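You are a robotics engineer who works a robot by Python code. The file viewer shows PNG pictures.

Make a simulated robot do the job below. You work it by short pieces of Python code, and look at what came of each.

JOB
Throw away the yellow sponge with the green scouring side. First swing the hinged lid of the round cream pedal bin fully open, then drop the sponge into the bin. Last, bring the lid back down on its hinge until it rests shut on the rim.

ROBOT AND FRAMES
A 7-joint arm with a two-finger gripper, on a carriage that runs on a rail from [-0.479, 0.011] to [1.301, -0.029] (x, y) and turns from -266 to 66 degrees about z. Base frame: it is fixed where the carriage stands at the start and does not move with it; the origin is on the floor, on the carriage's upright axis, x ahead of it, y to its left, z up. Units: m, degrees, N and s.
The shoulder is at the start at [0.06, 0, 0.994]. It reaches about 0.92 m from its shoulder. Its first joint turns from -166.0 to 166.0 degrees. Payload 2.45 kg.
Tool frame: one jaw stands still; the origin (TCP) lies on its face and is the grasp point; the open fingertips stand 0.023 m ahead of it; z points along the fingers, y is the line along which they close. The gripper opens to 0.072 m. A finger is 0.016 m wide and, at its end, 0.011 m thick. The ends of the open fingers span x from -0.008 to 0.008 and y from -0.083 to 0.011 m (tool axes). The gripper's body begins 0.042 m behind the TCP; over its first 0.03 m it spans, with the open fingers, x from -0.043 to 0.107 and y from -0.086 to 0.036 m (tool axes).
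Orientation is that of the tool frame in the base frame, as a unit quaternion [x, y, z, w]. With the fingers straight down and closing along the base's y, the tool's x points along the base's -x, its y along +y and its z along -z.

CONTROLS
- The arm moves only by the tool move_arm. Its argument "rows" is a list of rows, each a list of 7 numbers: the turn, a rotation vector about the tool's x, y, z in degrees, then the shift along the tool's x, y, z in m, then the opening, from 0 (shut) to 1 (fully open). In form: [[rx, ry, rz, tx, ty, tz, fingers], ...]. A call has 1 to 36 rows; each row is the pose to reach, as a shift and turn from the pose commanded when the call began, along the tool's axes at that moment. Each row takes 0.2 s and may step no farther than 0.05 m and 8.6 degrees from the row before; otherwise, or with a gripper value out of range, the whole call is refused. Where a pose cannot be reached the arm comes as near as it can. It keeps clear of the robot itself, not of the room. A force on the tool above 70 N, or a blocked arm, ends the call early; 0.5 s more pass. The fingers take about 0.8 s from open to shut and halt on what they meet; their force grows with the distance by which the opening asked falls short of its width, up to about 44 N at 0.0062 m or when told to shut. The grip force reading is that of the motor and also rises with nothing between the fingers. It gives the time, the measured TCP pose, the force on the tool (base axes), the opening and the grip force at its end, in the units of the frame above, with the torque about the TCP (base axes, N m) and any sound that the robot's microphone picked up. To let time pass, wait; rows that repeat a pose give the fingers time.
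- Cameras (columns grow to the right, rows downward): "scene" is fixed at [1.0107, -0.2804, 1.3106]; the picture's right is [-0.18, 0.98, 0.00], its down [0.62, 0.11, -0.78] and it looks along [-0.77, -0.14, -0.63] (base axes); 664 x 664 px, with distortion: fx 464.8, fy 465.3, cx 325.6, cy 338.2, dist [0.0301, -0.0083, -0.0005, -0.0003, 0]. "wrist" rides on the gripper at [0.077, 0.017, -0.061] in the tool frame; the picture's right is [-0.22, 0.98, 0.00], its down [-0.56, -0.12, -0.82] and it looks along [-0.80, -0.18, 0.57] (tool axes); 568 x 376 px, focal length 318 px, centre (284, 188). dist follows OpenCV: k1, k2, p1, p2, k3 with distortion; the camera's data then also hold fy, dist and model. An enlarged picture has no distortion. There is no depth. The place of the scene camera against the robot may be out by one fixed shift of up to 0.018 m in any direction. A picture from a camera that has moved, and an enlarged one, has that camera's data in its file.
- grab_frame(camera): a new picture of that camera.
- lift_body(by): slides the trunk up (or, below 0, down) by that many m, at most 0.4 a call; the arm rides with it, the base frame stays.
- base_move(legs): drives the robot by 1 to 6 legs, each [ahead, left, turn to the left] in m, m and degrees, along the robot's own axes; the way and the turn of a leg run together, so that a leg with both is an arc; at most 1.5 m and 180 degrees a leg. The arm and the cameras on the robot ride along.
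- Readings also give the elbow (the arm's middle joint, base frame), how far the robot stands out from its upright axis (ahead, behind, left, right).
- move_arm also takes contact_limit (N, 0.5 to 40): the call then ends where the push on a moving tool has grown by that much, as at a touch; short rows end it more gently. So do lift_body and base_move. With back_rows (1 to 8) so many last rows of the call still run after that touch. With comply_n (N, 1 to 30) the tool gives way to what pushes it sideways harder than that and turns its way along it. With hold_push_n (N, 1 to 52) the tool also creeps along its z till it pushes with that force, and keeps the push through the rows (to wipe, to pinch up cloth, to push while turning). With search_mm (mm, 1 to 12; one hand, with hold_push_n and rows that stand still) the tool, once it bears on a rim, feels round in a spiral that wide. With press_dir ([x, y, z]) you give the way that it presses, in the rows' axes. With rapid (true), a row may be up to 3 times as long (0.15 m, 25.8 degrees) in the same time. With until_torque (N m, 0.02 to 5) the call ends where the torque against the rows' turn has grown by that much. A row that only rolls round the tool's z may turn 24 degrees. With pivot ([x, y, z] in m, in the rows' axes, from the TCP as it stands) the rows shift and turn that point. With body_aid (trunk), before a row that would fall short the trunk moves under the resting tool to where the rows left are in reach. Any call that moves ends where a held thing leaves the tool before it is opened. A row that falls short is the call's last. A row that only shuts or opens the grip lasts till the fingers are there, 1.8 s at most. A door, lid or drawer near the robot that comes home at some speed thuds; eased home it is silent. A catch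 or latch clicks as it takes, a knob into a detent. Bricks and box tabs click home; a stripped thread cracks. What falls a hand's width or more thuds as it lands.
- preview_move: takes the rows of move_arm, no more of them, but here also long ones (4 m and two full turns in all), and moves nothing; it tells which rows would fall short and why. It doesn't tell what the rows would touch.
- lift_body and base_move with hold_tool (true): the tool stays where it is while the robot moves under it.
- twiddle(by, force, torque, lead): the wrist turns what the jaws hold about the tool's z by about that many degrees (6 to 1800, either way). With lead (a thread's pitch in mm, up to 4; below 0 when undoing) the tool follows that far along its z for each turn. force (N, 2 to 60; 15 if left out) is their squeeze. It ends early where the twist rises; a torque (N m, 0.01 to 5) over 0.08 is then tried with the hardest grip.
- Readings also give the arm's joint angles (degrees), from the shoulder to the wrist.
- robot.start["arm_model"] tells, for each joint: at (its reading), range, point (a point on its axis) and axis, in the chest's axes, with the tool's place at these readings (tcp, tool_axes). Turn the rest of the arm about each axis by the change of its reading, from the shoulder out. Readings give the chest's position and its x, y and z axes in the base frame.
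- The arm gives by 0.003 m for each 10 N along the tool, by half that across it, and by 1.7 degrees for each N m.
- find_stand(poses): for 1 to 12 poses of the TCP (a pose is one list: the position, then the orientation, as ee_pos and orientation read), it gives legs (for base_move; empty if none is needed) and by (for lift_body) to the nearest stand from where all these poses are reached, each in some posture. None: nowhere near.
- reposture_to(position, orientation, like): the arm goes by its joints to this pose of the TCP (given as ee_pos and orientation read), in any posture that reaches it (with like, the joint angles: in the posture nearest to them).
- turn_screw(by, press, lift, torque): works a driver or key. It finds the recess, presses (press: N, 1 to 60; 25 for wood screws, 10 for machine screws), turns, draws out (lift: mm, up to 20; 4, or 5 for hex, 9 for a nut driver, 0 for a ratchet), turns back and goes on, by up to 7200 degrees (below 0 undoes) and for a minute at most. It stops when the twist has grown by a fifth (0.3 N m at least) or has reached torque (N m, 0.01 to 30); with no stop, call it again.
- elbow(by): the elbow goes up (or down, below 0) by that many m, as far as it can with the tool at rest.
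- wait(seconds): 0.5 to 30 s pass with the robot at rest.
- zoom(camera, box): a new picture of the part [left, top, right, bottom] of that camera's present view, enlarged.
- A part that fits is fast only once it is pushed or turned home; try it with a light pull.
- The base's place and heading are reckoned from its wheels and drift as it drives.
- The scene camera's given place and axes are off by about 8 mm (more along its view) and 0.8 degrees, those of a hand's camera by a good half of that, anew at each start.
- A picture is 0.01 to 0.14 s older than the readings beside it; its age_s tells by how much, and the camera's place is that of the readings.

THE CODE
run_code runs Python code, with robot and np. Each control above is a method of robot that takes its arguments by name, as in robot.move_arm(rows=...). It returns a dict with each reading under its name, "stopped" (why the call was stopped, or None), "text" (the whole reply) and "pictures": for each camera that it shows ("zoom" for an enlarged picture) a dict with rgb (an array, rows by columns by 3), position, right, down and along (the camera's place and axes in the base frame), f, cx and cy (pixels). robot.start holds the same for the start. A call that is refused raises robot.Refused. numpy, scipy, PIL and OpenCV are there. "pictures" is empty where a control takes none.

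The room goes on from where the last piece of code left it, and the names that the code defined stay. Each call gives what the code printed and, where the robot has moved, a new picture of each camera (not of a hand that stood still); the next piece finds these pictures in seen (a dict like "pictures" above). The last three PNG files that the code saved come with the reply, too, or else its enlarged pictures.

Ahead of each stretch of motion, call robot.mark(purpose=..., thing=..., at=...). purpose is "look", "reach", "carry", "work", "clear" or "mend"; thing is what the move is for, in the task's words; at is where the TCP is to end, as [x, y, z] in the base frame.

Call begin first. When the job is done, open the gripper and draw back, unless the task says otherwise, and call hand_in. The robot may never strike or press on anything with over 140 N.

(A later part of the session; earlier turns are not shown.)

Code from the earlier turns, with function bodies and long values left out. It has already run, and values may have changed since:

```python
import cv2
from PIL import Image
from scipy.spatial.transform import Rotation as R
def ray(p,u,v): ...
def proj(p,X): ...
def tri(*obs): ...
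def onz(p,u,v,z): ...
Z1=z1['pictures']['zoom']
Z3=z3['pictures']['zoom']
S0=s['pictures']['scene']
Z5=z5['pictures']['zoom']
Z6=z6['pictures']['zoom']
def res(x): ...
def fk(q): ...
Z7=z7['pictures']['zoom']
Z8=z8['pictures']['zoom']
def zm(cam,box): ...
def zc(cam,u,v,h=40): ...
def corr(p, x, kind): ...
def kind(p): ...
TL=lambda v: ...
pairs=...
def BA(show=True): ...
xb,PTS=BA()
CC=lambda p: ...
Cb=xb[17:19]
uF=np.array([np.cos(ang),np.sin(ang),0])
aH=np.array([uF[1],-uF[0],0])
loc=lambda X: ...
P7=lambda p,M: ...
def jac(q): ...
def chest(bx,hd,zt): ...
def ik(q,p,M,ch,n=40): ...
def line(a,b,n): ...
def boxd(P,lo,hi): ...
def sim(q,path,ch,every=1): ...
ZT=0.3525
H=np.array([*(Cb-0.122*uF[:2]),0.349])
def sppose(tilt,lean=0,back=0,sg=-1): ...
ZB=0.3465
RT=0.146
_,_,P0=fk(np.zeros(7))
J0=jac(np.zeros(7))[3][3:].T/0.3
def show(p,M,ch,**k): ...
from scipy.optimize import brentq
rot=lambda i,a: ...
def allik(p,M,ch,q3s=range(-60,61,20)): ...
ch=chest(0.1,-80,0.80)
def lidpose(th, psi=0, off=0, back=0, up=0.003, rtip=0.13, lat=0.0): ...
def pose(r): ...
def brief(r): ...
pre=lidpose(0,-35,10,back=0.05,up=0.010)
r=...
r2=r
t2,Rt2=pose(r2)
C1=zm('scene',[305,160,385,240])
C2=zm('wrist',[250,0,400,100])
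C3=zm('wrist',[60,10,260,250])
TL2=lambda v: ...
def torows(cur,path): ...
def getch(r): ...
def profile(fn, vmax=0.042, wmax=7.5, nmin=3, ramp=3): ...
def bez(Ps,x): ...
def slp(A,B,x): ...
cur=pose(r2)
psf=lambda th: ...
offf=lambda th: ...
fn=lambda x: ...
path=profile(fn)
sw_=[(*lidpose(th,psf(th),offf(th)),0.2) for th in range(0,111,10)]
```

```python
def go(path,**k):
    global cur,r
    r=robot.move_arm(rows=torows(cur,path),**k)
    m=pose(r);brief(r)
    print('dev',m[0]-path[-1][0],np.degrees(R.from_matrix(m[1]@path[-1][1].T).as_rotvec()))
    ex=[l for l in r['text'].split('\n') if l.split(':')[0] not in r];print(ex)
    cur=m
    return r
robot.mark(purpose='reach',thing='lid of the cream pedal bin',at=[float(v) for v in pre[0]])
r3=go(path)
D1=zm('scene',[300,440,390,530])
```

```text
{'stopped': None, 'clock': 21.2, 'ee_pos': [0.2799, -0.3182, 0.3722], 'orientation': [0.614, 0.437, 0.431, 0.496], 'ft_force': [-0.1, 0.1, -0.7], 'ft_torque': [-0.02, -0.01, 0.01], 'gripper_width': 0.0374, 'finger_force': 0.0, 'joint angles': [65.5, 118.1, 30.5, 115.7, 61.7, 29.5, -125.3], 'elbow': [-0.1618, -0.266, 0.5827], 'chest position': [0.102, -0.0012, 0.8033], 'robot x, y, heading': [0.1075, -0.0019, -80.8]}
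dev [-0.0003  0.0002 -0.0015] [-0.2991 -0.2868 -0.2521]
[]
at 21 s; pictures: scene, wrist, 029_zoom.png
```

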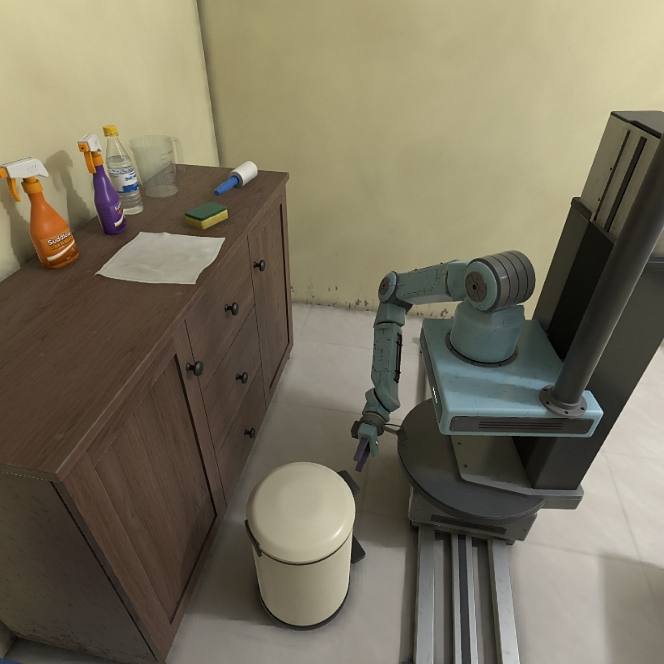

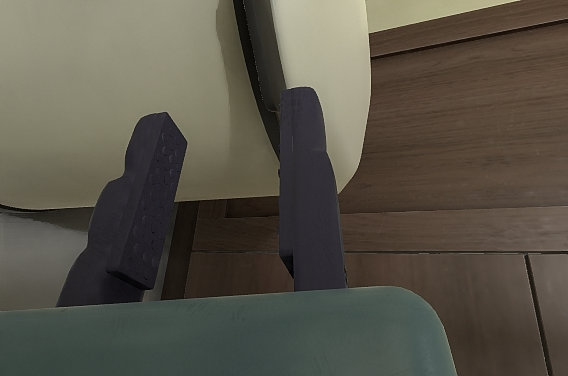

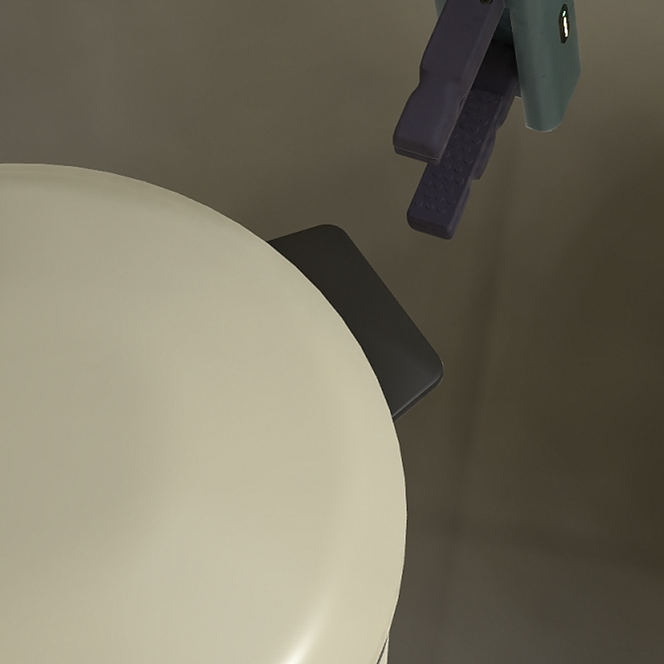

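```python
def lidX(r_,lat,z,th=0):
    X=np.array([*(Cb+r_*uF[:2]+lat*aH[:2]),z]);return H+R.from_rotvec(aH*np.radians(th)).apply(X-H)
def overlay(p,polys,gain=1.0,sc=1):
    im=np.clip(255*(p['rgb']/255.)**(1/gain),0,255).astype(np.uint8)
    im=cv2.resize(im,None,fx=sc,fy=sc,interpolation=cv2.INTER_CUBIC);pc=CC(p)
    for P,col in polys:
        P=np.array(P);P=P[(P-pc['position'])@pc['along']>0.02]
        if len(P)<2:continue
        uv=(proj(pc,P)+0.5)*sc-0.5;cv2.polylines(im,[np.round(np.clip(uv,-2e4,2e4)*16).astype(np.int32)],False,col,1,cv2.LINE_AA,4)
    return im
def model(r,th=0,lid=True):
    p,M=pose(r);w=r['gripper_width'];T=lambda v:p+M@np.array(v);o=[]
    for y in(0,-w):o.append(([T((0.008,y,-0.01)),T((0.008,y,0.023)),T((-0.008,y,0.023)),T((-0.008,y,-0.01))],(0,255,0)))
    if lid:
        for z in(ZT,ZB):o.append(([lidX(0.12,-0.033,z,th),lidX(RT,-0.033,z,th),lidX(RT,0.033,z,th),lidX(0.12,0.033,z,th)],(255,0,0)))
        o.append(([lidX(0.125*np.cos(a),0.125*np.sin(a),0.346,th) for a in np.linspace(0,2*np.pi,90)],(0,128,255)))
    return o
D2=zm('wrist',[150,0,390,160])
Image.fromarray(overlay(D2,model(r3),1.8,2)).save('a.png');Image.fromarray(overlay(D2,[],2.0,2)).save('b.png');Image.fromarray(overlay(D1,model(r3),1.5,1)).save('c.png')
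```

```text
at 21 s; pictures: a.png, b.png, c.png
```

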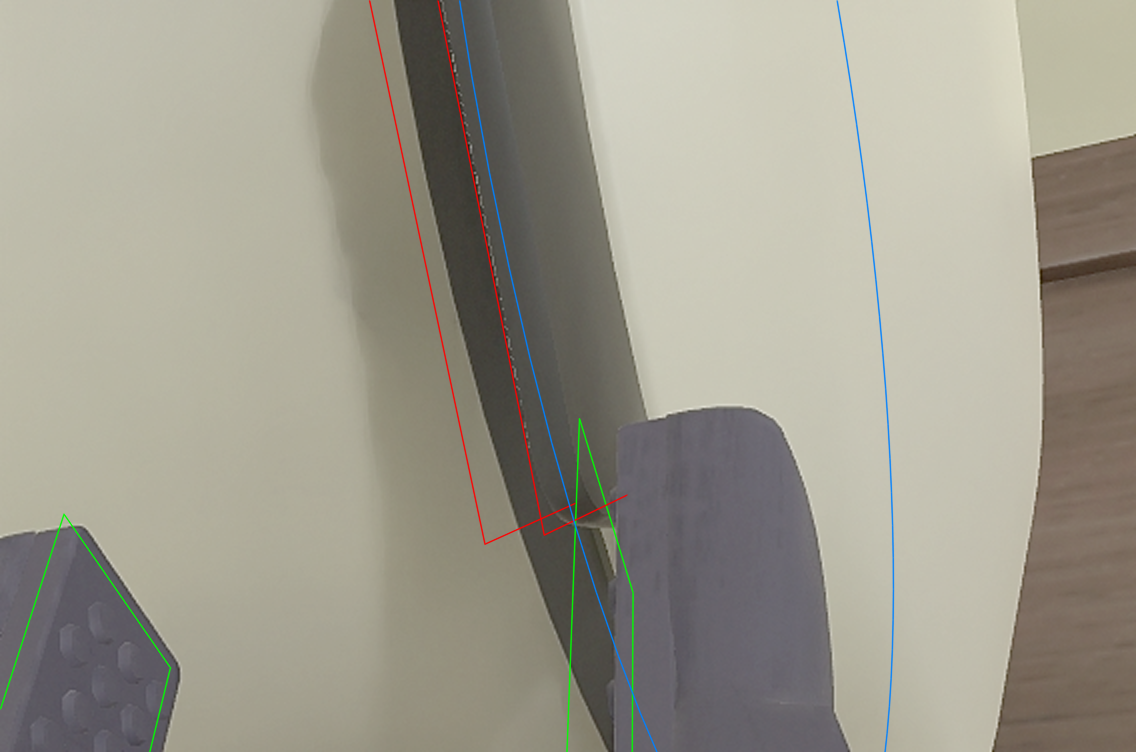

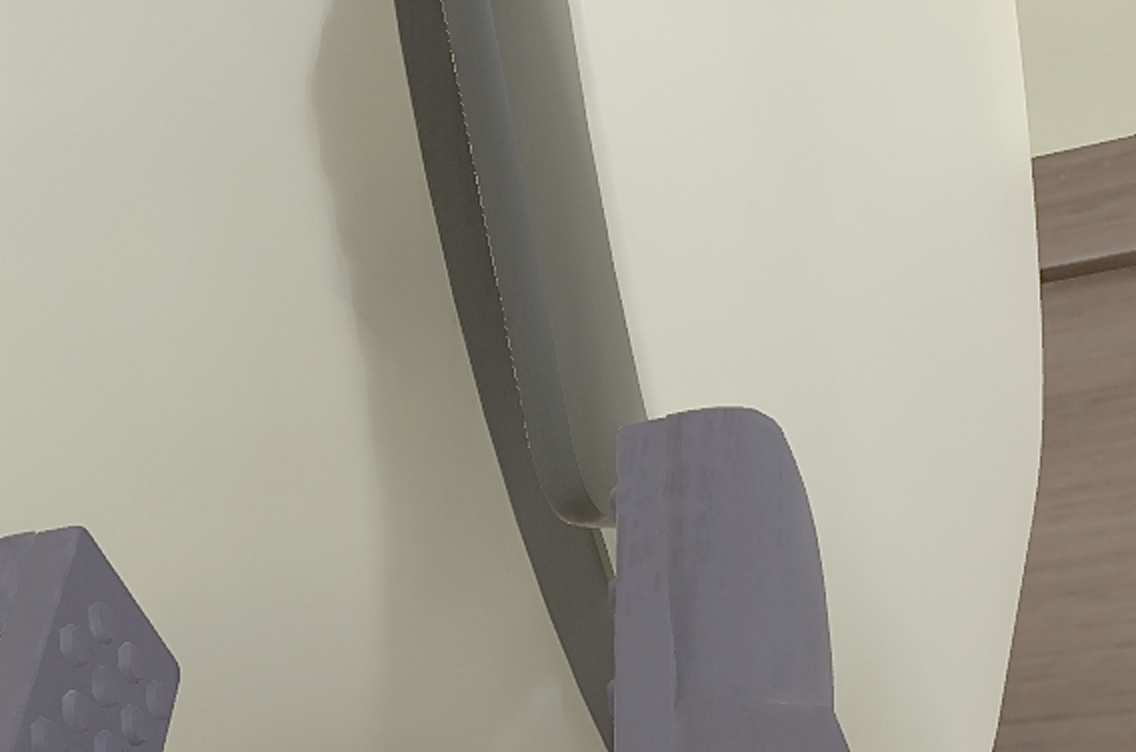

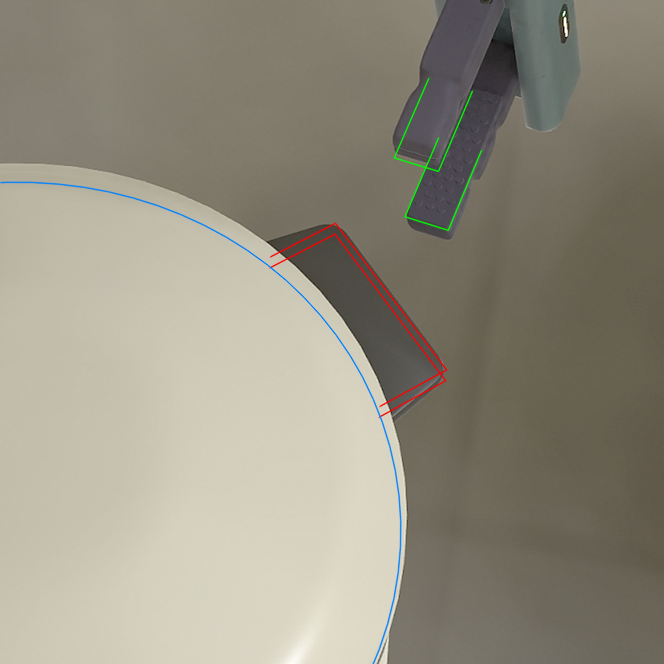

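```python
def TP(r,v):p,M=pose(r);return p+M@np.array(v)
e_=0.0008
known=[(Z6,385,532,TL((-0.008,e_,0.023))),(Z6,180,521,TL((-0.008,-0.0721-e_,0.023))),
 (Z7,174,76,TL((0.008,e_,0.023))),(Z8,273,67,TL((0.008,-0.0721-e_,0.023))),(Z8,382,173,TL((-0.008,-0.0721-e_,0.023))),
 (C1,384,509,TL2((-0.008,e_,0.023))),(C1,134,488,TL2((-0.008,-0.0721-e_,0.023))),
 (D1,394,153,TP(r3,(-0.008,e_,0.023))),(D1,437,165,TP(r3,(0.008,e_,0.023))),(D1,428,220,TP(r3,(0,-0.0374-e_,0.023))),
 (D2,309,213,TP(r3,(0.008,e_,0.023))),(D2,41,262,TP(r3,(0.008,-0.0374-e_,0.023))),(D2,90,333,TP(r3,(-0.008,-0.0374-e_,0.023)))]
pairs['tabA']+=[(D2,292,263),(C2,372,270)];pairs['tabB']+=[(C2,453,327)];pairs['k1']+=[(C3,155,198)];pairs['k2']+=[(C3,290,334)]
xb,PTS=BA()
Cb=xb[17:19].copy();tm=(PTS['tabA']+PTS['tabB'])/2;d=PTS['tabB']-PTS['tabA']
print(np.degrees(np.arctan2(*(tm[:2]-Cb)[::-1])),np.degrees(np.arctan2(d[1],d[0]))+90)
print('tab',loc(PTS['tabA']),loc(PTS['tabB']))
print('root',[loc(onz(CC(Z3),u,v,tm[2])) for u,v in[(327,89),(365,110),(397,143)]],[loc(onz(CC(C2),u,v,tm[2])) for u,v in[(332,300),(385,323),(427,364)]])
for z in(0.35,0.36,0.37):print('hinge',[loc(onz(CC(Z5),u,v,z)) for u,v in[(213,174),(360,456),(387,436),(247,158)]])
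print('lid outline',[np.linalg.norm(loc(onz(CC(Z1),u,v,0.354))[:2]).round(4) for u,v in[(108,245),(490,220),(300,410),(165,368)]])
```

```text
cost 23.178124714425984 120 max 2.398278865673056 16
scene [0.0116 0.0057 0.0178] [ 0.0874  0.3558 -0.1986]
wrist [-0.0008  0.0017  0.0073] [-0.2837  0.031  -0.093 ]
extra [ 0.2457  0.2167  0.82    0.0832  0.0602  0.4412 -0.4361  0.3467  0.125
  0.1256 -0.    ] [0.0019 0.0006 0.0014 0.0012 0.0051 0.0011 0.0012 0.0054 0.0022 0.0015
 1.    ]
k1 [ 0.1157 -0.6664  0.6602] [0.0013 0.0012 0.0015]
k2 [ 0.3415 -0.671   0.6588] [0.0017 0.0013 0.0015]
cloth [ 0.2351 -0.6967  0.8018] [0.0017 0.0013 0.0015]
corner [ 0.714  -0.6921  0.8003] [0.0022 0.0022 0.0022]
corner2 [ 0.7149 -0.6922  0.7812] [0.0021 0.0022 0.0022]
tabA [ 0.3188 -0.3479  0.3552] [0.001  0.0011 0.0011]
tabB [ 0.3695 -0.3042  0.3531] [0.0014 0.0013 0.0019]
131.4056074809136 130.80194045625305
tab [ 0.1471 -0.0337  0.3552] [0.1465 0.0332 0.3531]
root [array([ 0.1203, -0.0378,  0.3542]), array([ 0.1256, -0.0017,  0.3542]), array([0.121 , 0.0394, 0.3542])] [array([ 0.1202, -0.0371,  0.3542]), array([ 0.1264, -0.0014,  0.3542]), array([0.1199, 0.0402, 0.3542])]
hinge [array([-0.1219, -0.0397,  0.35  ]), array([-0.1211,  0.0302,  0.35  ]), array([-0.1149,  0.0293,  0.35  ]), array([-0.1145, -0.0394,  0.35  ])]
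hinge [array([-0.1234, -0.0337,  0.36  ]), array([-0.1225,  0.0355,  0.36  ]), array([-0.1164,  0.0345,  0.36  ]), array([-0.116 , -0.0334,  0.36  ])]
hinge [array([-0.1248, -0.0278,  0.37  ]), array([-0.124 ,  0.0407,  0.37  ]), array([-0.1179,  0.0398,  0.37  ]), array([-0.1176, -0.0275,  0.37  ])]
lid outline [np.float64(0.1239), np.float64(0.1275), np.float64(0.1243), np.float64(0.1249)]
at 21 s; pictures: none, as the robot has not moved
```

```python
ZT=0.355;ZB=0.350;RT=0.147;H=np.array([*(Cb-0.120*uF[:2]),0.351])
sw_=[lidpose(th,psf(th),offf(th)) for th in range(0,106,3)]
app=line(cur,lidpose(0,-35,10),5)
ch=getch(r3);ch2=(ch[0]+[0,0,0.17],ch[1])
for qs in [np.array(r3['joint angles'])]+[q for q in allik(*cur,ch,q3s=[10,0]) if q[5]>0]:
    print('start',qs.round(),(ch[1]@fk(qs)[2][3]+ch[0]).round(3))
    q=sim(qs,app+sw_,ch,5)
    a=(sw_[-1][0]+[0,0,0.17],sw_[-1][1]);b=sppose(15,sg=1,back=0.05)
    pp=profile(lambda x:(bez([a[0],[0.4,-0.45,0.92],[0,-0.6,0.95],b[0]],x),slp(a[1],b[1],x),1))
    q=sim(q,[p[:2] for p in pp],ch2,5)
```

```text
start [  66.  118.   30.  116.   62.   30. -125.] [-0.163 -0.266  0.583]
0 [  62.  118.   30.  115.   65.   32. -129.] err 0.000 elb [-0.15 -0.28  0.58] wr [ 0.12 -0.28  0.4 ] shelf 0.07 col 0.23 board 0.39
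5 [  51.  118.   32.  112.   76.   40. -138.] err 0.000 elb [-0.1  -0.33  0.58] wr [ 0.16 -0.29  0.39] shelf 0.05 col 0.25 board 0.35
10 [  46.  107.   36.  127.  112.   39. -158.] err 0.000 elb [-0.1  -0.38  0.66] wr [ 0.17 -0.3   0.49] shelf 0.09 col 0.27 board 0.30
15 [  34.   91.   41.  136.  136.   48. -159.] err 0.000 elb [-0.03 -0.44  0.77] wr [ 0.2  -0.32  0.58] shelf 0.12 col 0.30 board 0.24
20 [  23.   74.   46.  136.  159.   43. -149.] err 0.000 elb [ 0.04 -0.45  0.89] wr [ 0.25 -0.35  0.66] shelf 0.16 col 0.31 board 0.24
25 [   5.   54.   34.  126.  164.   23. -113.] err 0.000 elb [ 0.16 -0.4   1.02] wr [ 0.32 -0.4   0.73] shelf 0.24 col 0.30 board 0.27
30 [ -8.  49.  25. 109. 164.  -5. -85.] err 0.000 elb [ 0.22 -0.37  1.04] wr [ 0.4  -0.46  0.78] shelf 0.27 col 0.29 board 0.21
35 [-14.  56.  27.  86. 164. -38. -65.] err 0.000 elb [ 0.27 -0.38  1.  ] wr [ 0.48 -0.52  0.8 ] shelf 0.25 col 0.30 board 0.15
40 [-19.  73.  37.  50. 164. -79. -51.] err 0.000 elb [ 0.32 -0.4   0.89] wr [ 0.57 -0.58  0.79] shelf 0.21 col 0.31 board 0.10
0 [-18.  70.  37.  55. 162. -76. -52.] err 0.000 elb [ 0.31 -0.4   1.08] wr [ 0.56 -0.58  0.97] shelf 0.21 col 0.31 board 0.15
5 [  7.  49.  47.  97. 148. -59. -76.] err 0.000 elb [ 0.15 -0.38  1.22] wr [ 0.39 -0.52  1.05] shelf 0.27 col 0.29 board 0.24
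10 [  41.   47.   63.  107.  143.  -59. -119.] err 0.000 elb [-0.02 -0.34  1.24] wr [ 0.19 -0.54  1.09] shelf 0.28 col 0.26 board 0.26
15 [  58.   64.   74.   87.  145.  -77. -167.] err 0.000 elb [-0.14 -0.33  1.14] wr [-0.   -0.62  1.09] shelf 0.24 col 0.25 board 0.23
20 [  40.  103.  147.   53.  119. -155. -172.] err 0.031 elb [-0.08 -0.42  0.92] wr [-0.11 -0.71  1.06] shelf 0.14 col 0.29 board 0.19
start [  27.  104.   10.  115.   71.   86. -150.] [-0.    -0.428  0.666]
0 [  26.  105.   11.  115.   73.   85. -150.] err 0.000 elb [ 0.01 -0.43  0.66] wr [ 0.12 -0.28  0.4 ] shelf 0.10 col 0.30 board 0.25
5 [  21.  106.   15.  112.   78.   84. -149.] err 0.000 elb [ 0.04 -0.43  0.66] wr [ 0.16 -0.29  0.39] shelf 0.10 col 0.30 board 0.25
10 [  16.   92.   16.  127.   94.   82. -146.] err 0.000 elb [ 0.07 -0.46  0.75] wr [ 0.17 -0.3   0.49] shelf 0.12 col 0.32 board 0.22
15 [   8.   76.   17.  136.  112.   76. -133.] err 0.000 elb [ 0.13 -0.46  0.86] wr [ 0.2  -0.32  0.58] shelf 0.12 col 0.32 board 0.23
20 [  -0.   60.   19.  136.  129.   58. -111.] err 0.000 elb [ 0.18 -0.42  0.98] wr [ 0.25 -0.35  0.66] shelf 0.16 col 0.31 board 0.27
25 [ -5.  50.  21. 126. 141.  28. -87.] err 0.000 elb [ 0.21 -0.38  1.04] wr [ 0.32 -0.4   0.73] shelf 0.24 col 0.29 board 0.27
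30 [ -7.  49.  27. 109. 150.  -6. -71.] err 0.000 elb [ 0.22 -0.37  1.04] wr [ 0.4  -0.46  0.78] shelf 0.27 col 0.29 board 0.21
35 [-13.  56.  28.  86. 162. -39. -63.] err 0.000 elb [ 0.26 -0.38  1.  ] wr [ 0.48 -0.52  0.8 ] shelf 0.25 col 0.30 board 0.15
40 [-19.  73.  37.  50. 164. -79. -51.] err 0.000 elb [ 0.32 -0.4   0.89] wr [ 0.57 -0.58  0.79] shelf 0.21 col 0.31 board 0.10
0 [-18.  70.  37.  55. 162. -76. -52.] err 0.000 elb [ 0.31 -0.4   1.08] wr [ 0.56 -0.58  0.97] shelf 0.21 col 0.31 board 0.15
5 [  7.  49.  47.  97. 148. -59. -76.] err 0.000 elb [ 0.15 -0.38  1.22] wr [ 0.39 -0.52  1.05] shelf 0.27 col 0.29 board 0.24
10 [  41.   47.   63.  107.  143.  -59. -119.] err 0.000 elb [-0.02 -0.34  1.24] wr [ 0.19 -0.54  1.09] shelf 0.28 col 0.26 board 0.26
15 [  58.   64.   74.   87.  145.  -77. -167.] err 0.000 elb [-0.14 -0.33  1.14] wr [-0.   -0.62  1.09] shelf 0.24 col 0.25 board 0.23
20 [  40.  103.  147.   53.  119. -155. -172.] err 0.031 elb [-0.08 -0.42  0.92] wr [-0.11 -0.71  1.06] shelf 0.14 col 0.29 board 0.19
start [  11.  103.    0.  115.   68.  111. -158.] [ 0.1   -0.447  0.675]
0 [   9.  103.    1.  115.   70.  111. -157.] err 0.000 elb [ 0.11 -0.45  0.67] wr [ 0.12 -0.28  0.4 ] shelf 0.11 col 0.31 board 0.23
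5 [   4.  103.    4.  112.   76.  110. -154.] err 0.000 elb [ 0.15 -0.45  0.67] wr [ 0.16 -0.29  0.39] shelf 0.11 col 0.31 board 0.23
10 [  -3.   89.    1.  127.   87.  108. -146.] err 0.000 elb [ 0.2  -0.46  0.77] wr [ 0.17 -0.3   0.49] shelf 0.12 col 0.32 board 0.22
15 [ -14.   74.   -3.  136.  102.  100. -125.] err 0.000 elb [ 0.26 -0.43  0.88] wr [ 0.2  -0.32  0.58] shelf 0.12 col 0.32 board 0.26
20 [-25.  58.  -9. 136. 114.  78. -94.] err 0.000 elb [ 0.31 -0.37  0.99] wr [ 0.25 -0.35  0.66] shelf 0.16 col 0.29 board 0.30
25 [-31.  48. -11. 126. 114.  47. -60.] err 0.000 elb [ 0.32 -0.31  1.05] wr [ 0.32 -0.4   0.73] shelf 0.24 col 0.27 board 0.27
30 [-31.  46.  -6. 109.  76.  23.  -1.] err 0.000 elb [ 0.31 -0.31  1.06] wr [ 0.4  -0.46  0.78] shelf 0.27 col 0.27 board 0.21
35 [-46.  56. -28.  86.  38.  48.  38.] err 0.000 elb [ 0.39 -0.28  1.  ] wr [ 0.48 -0.52  0.8 ] shelf 0.25 col 0.26 board 0.15
40 [-45.  73. -37.  50.  16.  79.  51.] err 0.000 elb [ 0.42 -0.31  0.89] wr [ 0.57 -0.58  0.79] shelf 0.21 col 0.28 board 0.10
0 [-46.  70. -37.  55.  17.  76.  48.] err 0.000 elb [ 0.42 -0.3   1.08] wr [ 0.56 -0.58  0.97] shelf 0.21 col 0.27 board 0.15
5 [-43.  44. -31.  97.  17.  50.  13.] err 0.000 elb [ 0.34 -0.26  1.24] wr [ 0.39 -0.52  1.05] shelf 0.28 col 0.25 board 0.24
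10 [-15.  32. -20. 107.  13.  43. -32.] err 0.000 elb [ 0.2  -0.29  1.3 ] wr [ 0.19 -0.54  1.09] shelf 0.30 col 0.26 board 0.26
15 [ 16.  41.  -7.  87.   6.  57. -79.] err 0.000 elb [ 0.07 -0.35  1.26] wr [-0.   -0.62  1.09] shelf 0.28 col 0.27 board 0.23
20 [  28.   66.    0.   39.  -10.   88. -115.] err 0.000 elb [-0.02 -0.43  1.1 ] wr [-0.12 -0.73  1.05] shelf 0.22 col 0.30 board 0.18
at 21 s; pictures: none, as the robot has not moved
```

```python
sm=lambda x:(lambda u:u*u*(3-2*u))(np.clip(x,0,1))
psf=lambda th:-35+32*sm((th-55)/50);offf=lambda th:10-22*sm((th-72)/40)
sw_=[lidpose(th,psf(th),offf(th)) for th in range(0,112,3)]
for qs in [np.array(r3['joint angles'])]+[q for q in allik(*cur,ch,q3s=[10,4,0]) if q[5]>0]:
    print('start',qs.round(),(ch[1]@fk(qs)[2][3]+ch[0]).round(3))
    q=sim(qs,app+sw_,ch,4)
```

```text
start [  66.  118.   30.  116.   62.   30. -125.] [-0.163 -0.266  0.583]
0 [  62.  118.   30.  115.   65.   32. -129.] err 0.000 elb [-0.15 -0.28  0.58] wr [ 0.12 -0.28  0.4 ] shelf 0.07 col 0.23 board 0.39
4 [  51.  118.   32.  112.   76.   40. -138.] err 0.000 elb [-0.1  -0.33  0.58] wr [ 0.16 -0.29  0.39] shelf 0.05 col 0.25 board 0.35
8 [  49.  111.   35.  122.  101.   35. -150.] err 0.000 elb [-0.11 -0.36  0.63] wr [ 0.16 -0.3   0.45] shelf 0.08 col 0.26 board 0.32
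12 [  38.   97.   38.  131.  124.   39. -152.] err 0.000 elb [-0.06 -0.42  0.73] wr [ 0.18 -0.32  0.54] shelf 0.12 col 0.29 board 0.26
16 [  30.   82.   42.  134.  142.   33. -141.] err 0.000 elb [-0.01 -0.45  0.83] wr [ 0.21 -0.35  0.61] shelf 0.16 col 0.31 board 0.23
20 [  25.   71.   47.  129.  157.   16. -126.] err 0.000 elb [ 0.03 -0.45  0.91] wr [ 0.25 -0.4   0.67] shelf 0.21 col 0.31 board 0.23
24 [  19.   64.   48.  118.  164.   -6. -105.] err 0.000 elb [ 0.07 -0.44  0.96] wr [ 0.3  -0.45  0.72] shelf 0.23 col 0.31 board 0.22
28 [ 10.  61.  48. 104. 164. -29. -80.] err 0.000 elb [ 0.13 -0.43  0.98] wr [ 0.37 -0.5   0.77] shelf 0.24 col 0.31 board 0.18
32 [ -0.  62.  45.  87. 164. -52. -61.] err 0.000 elb [ 0.2  -0.42  0.97] wr [ 0.45 -0.54  0.8 ] shelf 0.24 col 0.31 board 0.14
36 [-10.  66.  41.  69. 164. -68. -53.] err 0.000 elb [ 0.26 -0.41  0.94] wr [ 0.52 -0.56  0.8 ] shelf 0.23 col 0.31 board 0.12
40 [-18.  78.  47.  41. 164. -92. -48.] err 0.000 elb [ 0.32 -0.41  0.86] wr [ 0.57 -0.6   0.79] shelf 0.19 col 0.31 board 0.08
42 [ -30.   91.   58.    3.  164. -117.  -50.] err 0.016 elb [ 0.37 -0.37  0.79] wr [ 0.59 -0.62  0.78] shelf 0.17 col 0.30 board 0.06
start [  27.  104.   10.  115.   71.   86. -150.] [-0.    -0.428  0.666]
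0 [  26.  105.   11.  115.   73.   85. -150.] err 0.000 elb [ 0.01 -0.43  0.66] wr [ 0.12 -0.28  0.4 ] shelf 0.10 col 0.30 board 0.25
4 [  21.  106.   15.  112.   78.   84. -149.] err 0.000 elb [ 0.04 -0.43  0.66] wr [ 0.16 -0.29  0.39] shelf 0.10 col 0.30 board 0.25
8 [  17.   97.   14.  122.   88.   82. -145.] err 0.000 elb [ 0.07 -0.46  0.72] wr [ 0.16 -0.3   0.45] shelf 0.13 col 0.31 board 0.22
12 [  10.   83.   14.  131.  101.   76. -132.] err 0.000 elb [ 0.11 -0.47  0.82] wr [ 0.18 -0.32  0.54] shelf 0.12 col 0.32 board 0.21
16 [   3.   68.   14.  134.  109.   63. -109.] err 0.000 elb [ 0.16 -0.45  0.92] wr [ 0.21 -0.35  0.61] shelf 0.16 col 0.32 board 0.24
20 [ -0.  57.  16. 129. 106.  43. -76.] err 0.000 elb [ 0.18 -0.42  0.99] wr [ 0.25 -0.4   0.67] shelf 0.21 col 0.30 board 0.26
24 [ -2.  52.  20. 118.  76.  29. -25.] err 0.000 elb [ 0.19 -0.4   1.02] wr [ 0.3  -0.45  0.72] shelf 0.26 col 0.30 board 0.23
28 [-20.  49.   2. 104.  45.  42.  16.] err 0.000 elb [ 0.27 -0.35  1.04] wr [ 0.37 -0.5   0.77] shelf 0.26 col 0.28 board 0.18
32 [-34.  53. -13.  87.  25.  56.  39.] err 0.000 elb [ 0.34 -0.32  1.01] wr [ 0.45 -0.54  0.8 ] shelf 0.25 col 0.28 board 0.14
36 [-41.  61. -22.  69.  14.  67.  50.] err 0.000 elb [ 0.39 -0.31  0.97] wr [ 0.52 -0.56  0.8 ] shelf 0.24 col 0.28 board 0.12
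40 [-39.  74. -25.  41.   3.  88.  53.] err 0.000 elb [ 0.4  -0.34  0.88] wr [ 0.57 -0.6   0.79] shelf 0.20 col 0.29 board 0.08
42 [-32.  90. -23.   3. -13. 116.  50.] err 0.016 elb [ 0.38 -0.37  0.79] wr [ 0.59 -0.62  0.78] shelf 0.17 col 0.30 board 0.06
start [  17.  103.    4.  115.   70.  101. -155.] [ 0.059 -0.443  0.673]
0 [  16.  103.    5.  115.   71.  101. -154.] err 0.000 elb [ 0.07 -0.44  0.67] wr [ 0.12 -0.28  0.4 ] shelf 0.11 col 0.31 board 0.24
4 [  11.  104.    8.  112.   77.  100. -152.] err 0.000 elb [ 0.11 -0.45  0.67] wr [ 0.16 -0.29  0.39] shelf 0.11 col 0.31 board 0.23
8 [   6.   94.    7.  122.   85.   97. -146.] err 0.000 elb [ 0.14 -0.46  0.73] wr [ 0.16 -0.3   0.45] shelf 0.14 col 0.32 board 0.22
12 [  -2.   81.    4.  131.   96.   91. -130.] err 0.000 elb [ 0.19 -0.46  0.83] wr [ 0.18 -0.32  0.54] shelf 0.12 col 0.32 board 0.22
16 [ -11.   67.   -0.  134.  102.   79. -104.] err 0.000 elb [ 0.24 -0.43  0.93] wr [ 0.21 -0.35  0.61] shelf 0.16 col 0.31 board 0.25
20 [-17.  56.  -3. 129.  98.  61. -71.] err 0.000 elb [ 0.26 -0.38  1.  ] wr [ 0.25 -0.4   0.67] shelf 0.21 col 0.30 board 0.27
24 [-21.  50.  -5. 118.  79.  50. -32.] err 0.000 elb [ 0.28 -0.35  1.03] wr [ 0.3  -0.45  0.72] shelf 0.26 col 0.29 board 0.23
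28 [-31.  50. -14. 104.  54.  53.   5.] err 0.000 elb [ 0.32 -0.32  1.03] wr [ 0.37 -0.5   0.77] shelf 0.26 col 0.28 board 0.18
32 [-41.  56. -25.  87.  34.  63.  30.] err 0.000 elb [ 0.37 -0.3   1.  ] wr [ 0.45 -0.54  0.8 ] shelf 0.25 col 0.27 board 0.14
36 [-46.  63. -33.  69.  23.  72.  43.] err 0.000 elb [ 0.41 -0.29  0.96] wr [ 0.52 -0.56  0.8 ] shelf 0.23 col 0.27 board 0.12
40 [-42.  76. -36.  41.  12.  91.  48.] err 0.000 elb [ 0.41 -0.33  0.87] wr [ 0.57 -0.6   0.79] shelf 0.20 col 0.29 board 0.08
42 [-32.  90. -33.   3.  -3. 116.  50.] err 0.016 elb [ 0.38 -0.37  0.79] wr [ 0.59 -0.62  0.78] shelf 0.17 col 0.30 board 0.06
start [  11.  103.    0.  115.   68.  111. -158.] [ 0.1   -0.447  0.675]
0 [   9.  103.    1.  115.   70.  111. -157.] err 0.000 elb [ 0.11 -0.45  0.67] wr [ 0.12 -0.28  0.4 ] shelf 0.11 col 0.31 board 0.23
4 [   4.  103.    4.  112.   76.  110. -154.] err 0.000 elb [ 0.15 -0.45  0.67] wr [ 0.16 -0.29  0.39] shelf 0.11 col 0.31 board 0.23
8 [  -1.   94.    1.  122.   83.  108. -147.] err 0.000 elb [ 0.19 -0.46  0.74] wr [ 0.16 -0.3   0.45] shelf 0.14 col 0.32 board 0.22
12 [ -11.   81.   -4.  131.   92.  103. -129.] err 0.000 elb [ 0.25 -0.44  0.83] wr [ 0.18 -0.32  0.54] shelf 0.12 col 0.32 board 0.24
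16 [ -20.   68.  -11.  134.   98.   90. -102.] err 0.000 elb [ 0.3  -0.4   0.92] wr [ 0.21 -0.35  0.61] shelf 0.16 col 0.31 board 0.27
20 [-28.  58. -17. 129.  94.  74. -70.] err 0.000 elb [ 0.32 -0.36  0.99] wr [ 0.25 -0.4   0.67] shelf 0.21 col 0.29 board 0.28
24 [-33.  53. -21. 118.  78.  65. -35.] err 0.000 elb [ 0.33 -0.33  1.02] wr [ 0.3  -0.45  0.72] shelf 0.26 col 0.28 board 0.23
28 [-41.  53. -28. 104.  59.  64.  -2.] err 0.000 elb [ 0.36 -0.3   1.02] wr [ 0.37 -0.5   0.77] shelf 0.26 col 0.27 board 0.18
32 [-48.  59. -37.  87.  41.  70.  23.] err 0.000 elb [ 0.4  -0.28  0.99] wr [ 0.45 -0.54  0.8 ] shelf 0.24 col 0.26 board 0.14
36 [-50.  67. -43.  69.  31.  78.  36.] err 0.000 elb [ 0.43 -0.28  0.94] wr [ 0.52 -0.56  0.8 ] shelf 0.22 col 0.27 board 0.12
40 [-44.  78. -46.  41.  20.  94.  44.] err 0.000 elb [ 0.42 -0.32  0.86] wr [ 0.57 -0.6   0.79] shelf 0.19 col 0.28 board 0.08
42 [-32.  91. -44.   3.   8. 117.  49.] err 0.016 elb [ 0.38 -0.37  0.79] wr [ 0.59 -0.62  0.78] shelf 0.17 col 0.30 board 0.06
at 21 s; pictures: none, as the robot has not moved
```

```python
tg=lidpose(0,-35,10,up=0.003)
robot.mark(purpose='reach',thing='lid of the cream pedal bin',at=[float(v) for v in tg[0]])
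r=robot.elbow(by=0.087);brief(r);cur=pose(r)
c0=cur;mid=lidpose(0,-35,10,up=0.005,back=0.02)
if r['stopped'] is None and np.linalg.norm(cur[0]-pre[0])<0.006:
    path=profile(lambda x:(bez([c0[0],mid[0],tg[0]],x),slp(c0[1],tg[1],x),0.5-0.32*x**2),vmax=0.009,ramp=2)
    r4=go(path,contact_limit=4)
    D3=zm('scene',[320,450,380,510]);D4=zm('wrist',[170,40,380,200])
    Image.fromarray(overlay(D4,model(r4),1.8,2)).save('a.png');Image.fromarray(overlay(D3,model(r4),1.5,1)).save('c.png')
```

```text
{'stopped': None, 'clock': 23.1, 'ee_pos': [0.2801, -0.3187, 0.3732], 'orientation': [0.614, 0.438, 0.431, 0.495], 'ft_force': [1.2, 0.8, 0.8], 'ft_torque': [0.0, 0.0, 0.02], 'gripper_width': 0.0374, 'finger_force': 0.1, 'joint angles': [27.6, 104.3, 10.5, 115.8, 71.7, 84.3, -150.0], 'elbow': [-0.0038, -0.4308, 0.67], 'chest position': [0.1022, -0.0012, 0.8037], 'robot x, y, heading': [0.1075, -0.0019, -80.8]}
{'stopped': None, 'clock': 25.6, 'ee_pos': [0.3304, -0.3295, 0.3619], 'orientation': [0.615, 0.438, 0.434, 0.491], 'ft_force': [-0.3, 0.8, -0.2], 'ft_torque': [-0.01, -0.01, -0.03], 'gripper_width': 0.013, 'finger_force': 0.1, 'joint angles': [21.7, 106.3, 15.3, 111.9, 77.7, 82.7, -148.2], 'elbow': [0.0373, -0.4374, 0.6536], 'chest position': [0.1021, -0.0012, 0.8037], 'robot x, y, heading': [0.1075, -0.0019, -80.8]}
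dev [ 0.0002  0.0003 -0.0002] [ 0.2114 -0.1412  0.1849]
[]
at 26 s; pictures: scene, wrist, a.png, c.png
```

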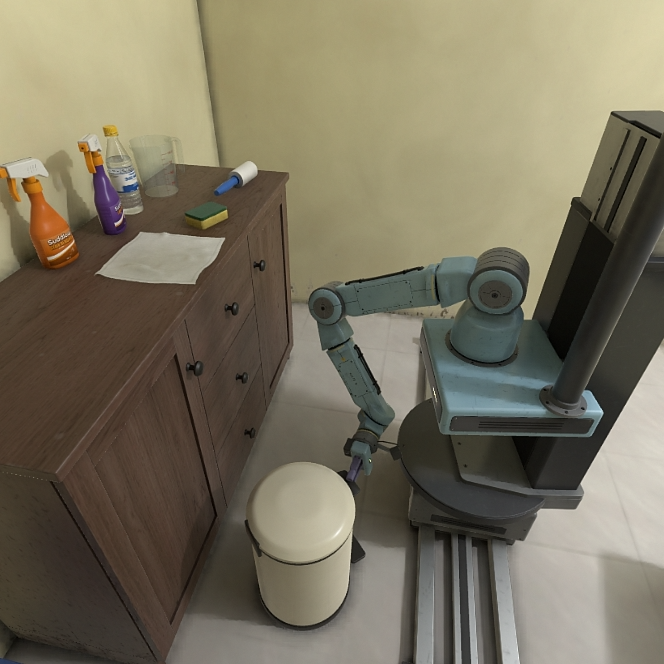

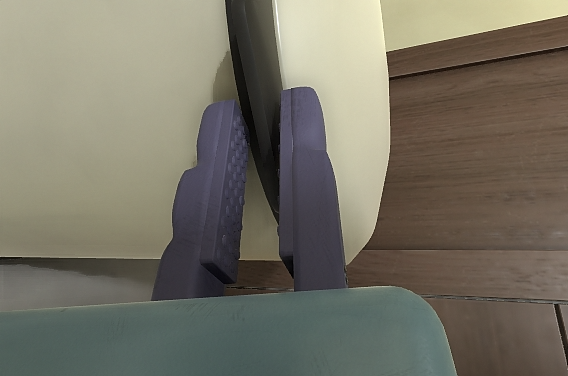

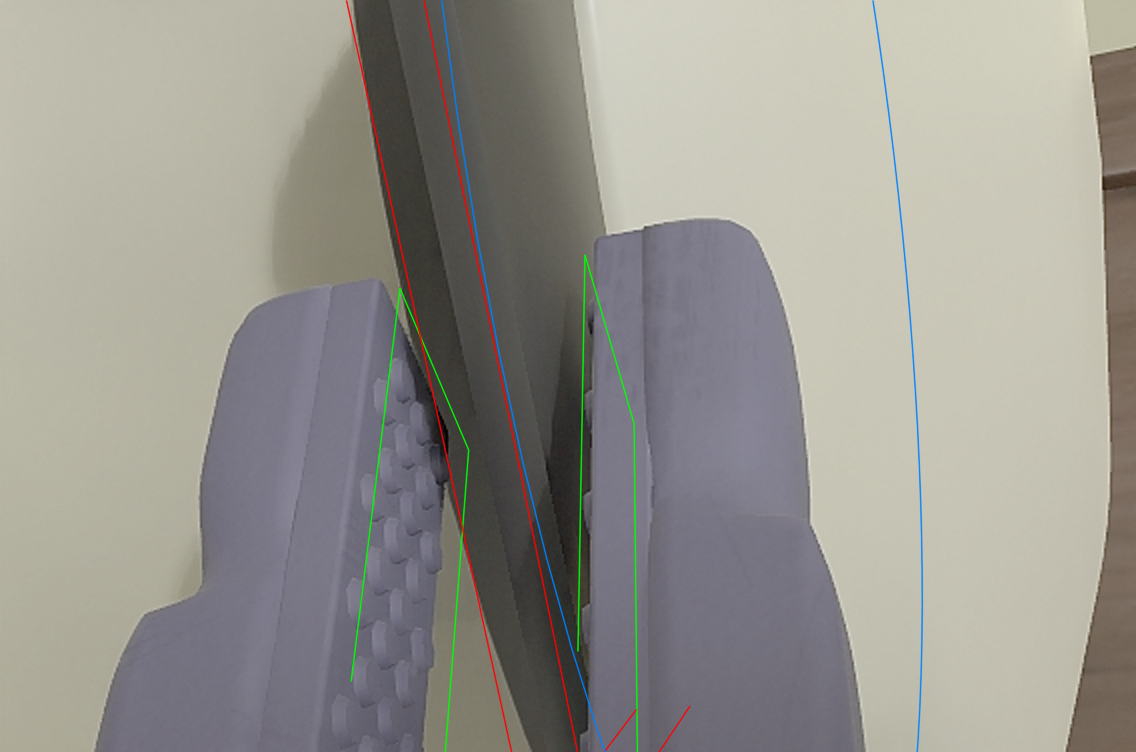

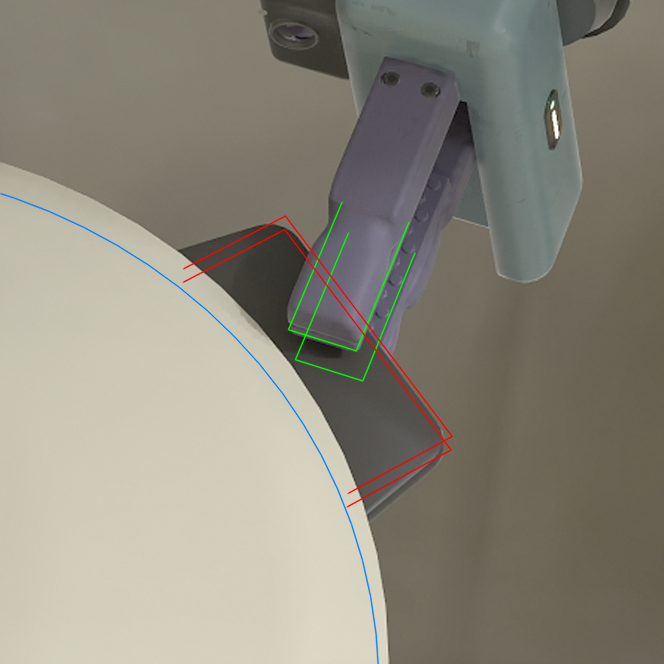

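```python
G=0.18
arc=lambda th,**k:(*lidpose(th,psf(th),offf(th),**k),G)
print(robot.preview_move(rows=torows(cur,[arc(th) for th in range(3,109,3)]))['text'])
path=profile(lambda x:arc(55*x),vmax=0.022,wmax=5)
robot.mark(purpose='work',thing='lid of the cream pedal bin',at=[float(v) for v in arc(105)[0]])
r5=go(path)
def look(r,th,h=32):
    u,v=proj(CC(S0),TP(r,(0,0,0.02)))[0]
    a=zc('scene',u,v,h);b=zm('wrist',[170,40,380,200]);c=zm('scene',[190,400,420,630])
    Image.fromarray(overlay(b,model(r,th),1.8,2)).save('a.png')
    Image.fromarray(np.hstack([overlay(a,model(r,th),1.5,1),overlay(c,model(r,th)+model(r,0)[-1:],1.3,1)])).save('c.png')
    return a,b,c
E=look(r5,54.3)
```

```text
every row is in reach
{'stopped': None, 'clock': 28.8, 'ee_pos': [0.4124, -0.4245, 0.5802], 'orientation': [0.848, 0.391, 0.347, 0.087], 'ft_force': [-0.9, 0.9, 1.0], 'ft_torque': [-0.01, 0.05, 0.03], 'gripper_width': 0.0136, 'finger_force': 1.0, 'joint angles': [2.8, 54.3, 24.6, 120.2, 82.4, 24.8, -33.1], 'elbow': [0.1673, -0.4075, 1.012], 'chest position': [0.1021, -0.0012, 0.8042], 'robot x, y, heading': [0.1075, -0.0019, -80.8]}
dev [-0.0007 -0.0004 -0.0009] [0.1601 0.1715 0.2828]
[]
at 29 s; pictures: scene, wrist, a.png, c.png
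```

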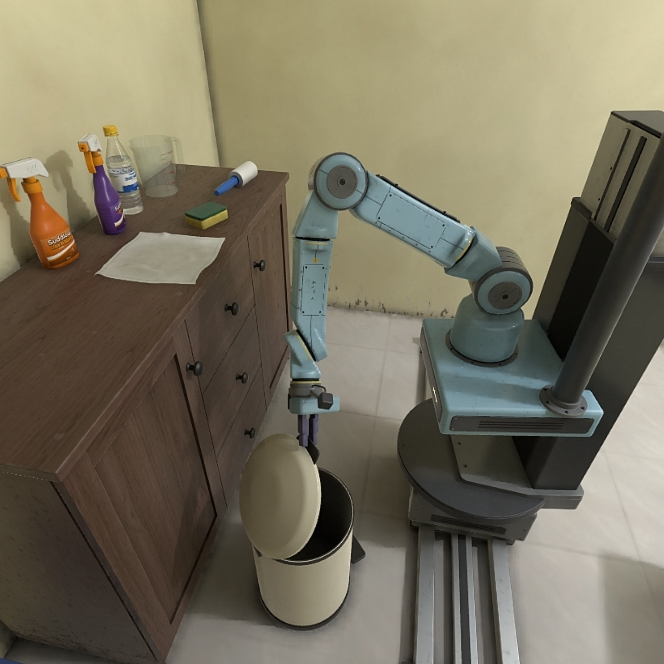

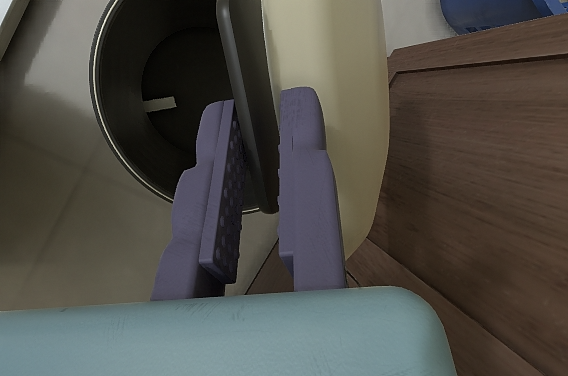

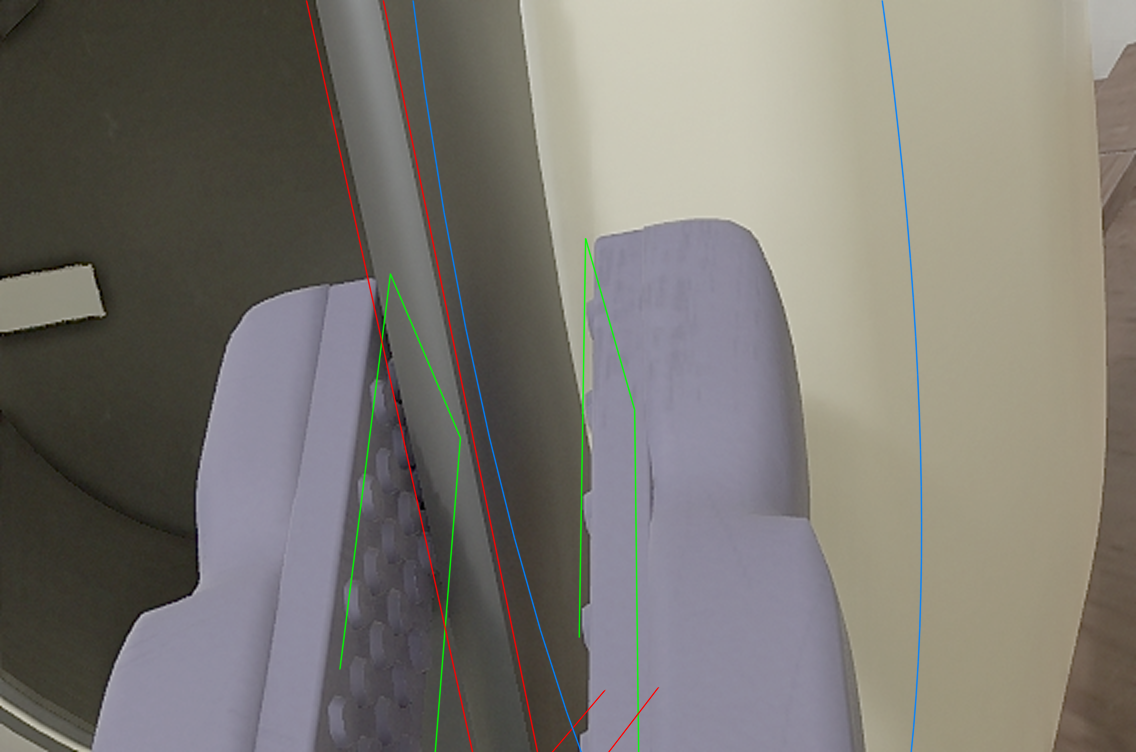

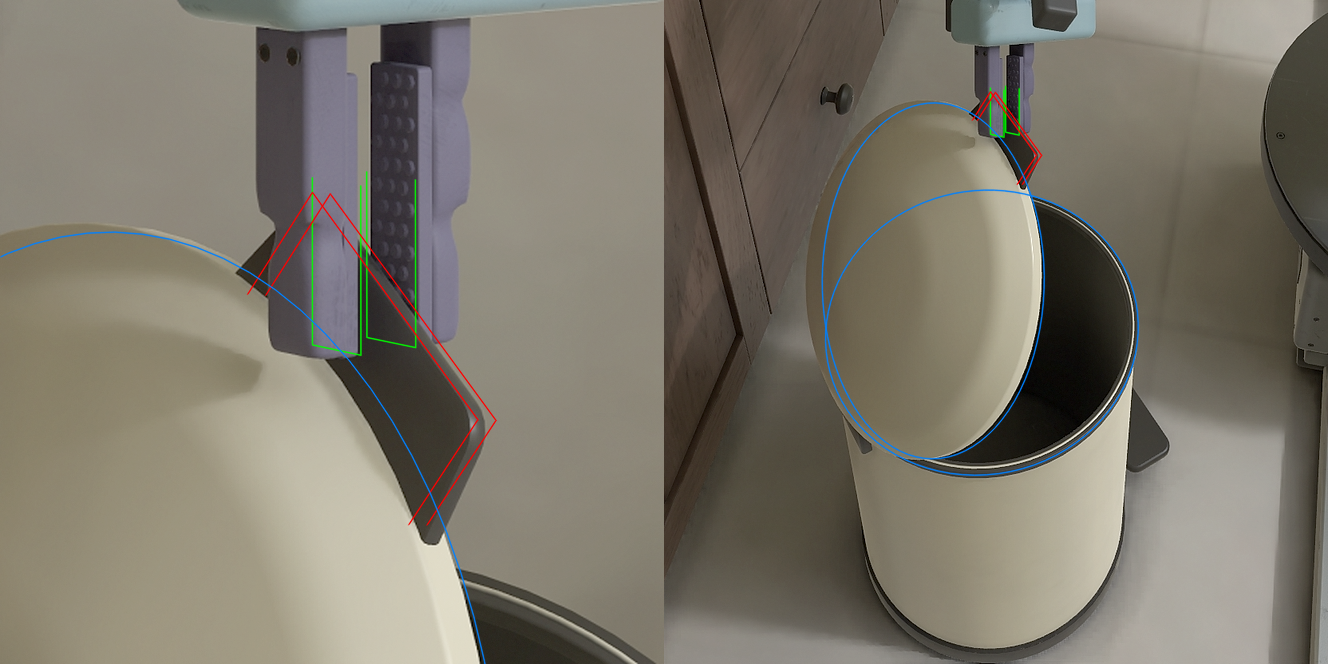

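```python
path=[arc(th) for th in(57,60.5,64.5,68.5,72.5,76,78.5,80)]
r=go(path)
if r['stopped'] is None:
    r=go([arc(th) for th in np.arange(81,95.1,1)],contact_limit=2.0)
r6=r
def thof(r):
    v=TP(r,(0,0,0.023))-H;return np.degrees(np.arctan2(v[2],v@uF))-np.degrees(np.arctan2(ZT+0.003-H[2],0.25))
print(thof(r6));E6=look(r6,thof(r6))
```

```text
{'stopped': None, 'clock': 30.8, 'ee_pos': [0.4919, -0.5029, 0.6228], 'orientation': [0.923, 0.348, 0.16, -0.039], 'ft_force': [0.0, 0.0, -0.1], 'ft_torque': [0.02, 0.01, -0.01], 'gripper_width': 0.0133, 'finger_force': 0.0, 'joint angles': [-33.2, 53.1, -11.7, 88.2, 26.0, 54.8, 39.0], 'elbow': [0.3364, -0.3252, 1.0171], 'chest position': [0.102, -0.0013, 0.8042], 'robot x, y, heading': [0.1075, -0.0019, -80.8]}
dev [0.0018 0.0002 0.    ] [-0.0897  0.1518 -0.3649]
[]
{'stopped': None, 'clock': 34.3, 'ee_pos': [0.5375, -0.5503, 0.623], 'orientation': [0.935, 0.35, 0.049, -0.032], 'ft_force': [-0.3, 0.0, 0.4], 'ft_torque': [0.02, -0.04, -0.04], 'gripper_width': 0.0133, 'finger_force': 0.1, 'joint angles': [-40.8, 62.6, -21.7, 66.5, 11.6, 68.7, 51.6], 'elbow': [0.389, -0.3152, 0.9604], 'chest position': [0.1021, -0.0012, 0.8042], 'robot x, y, heading': [0.1075, -0.0019, -80.8]}
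dev [-0.0011  0.0005 -0.0001] [ 0.0851 -0.219  -0.1772]
[]
94.9723910052277
at 34 s; pictures: scene, wrist, a.png, c.png
```

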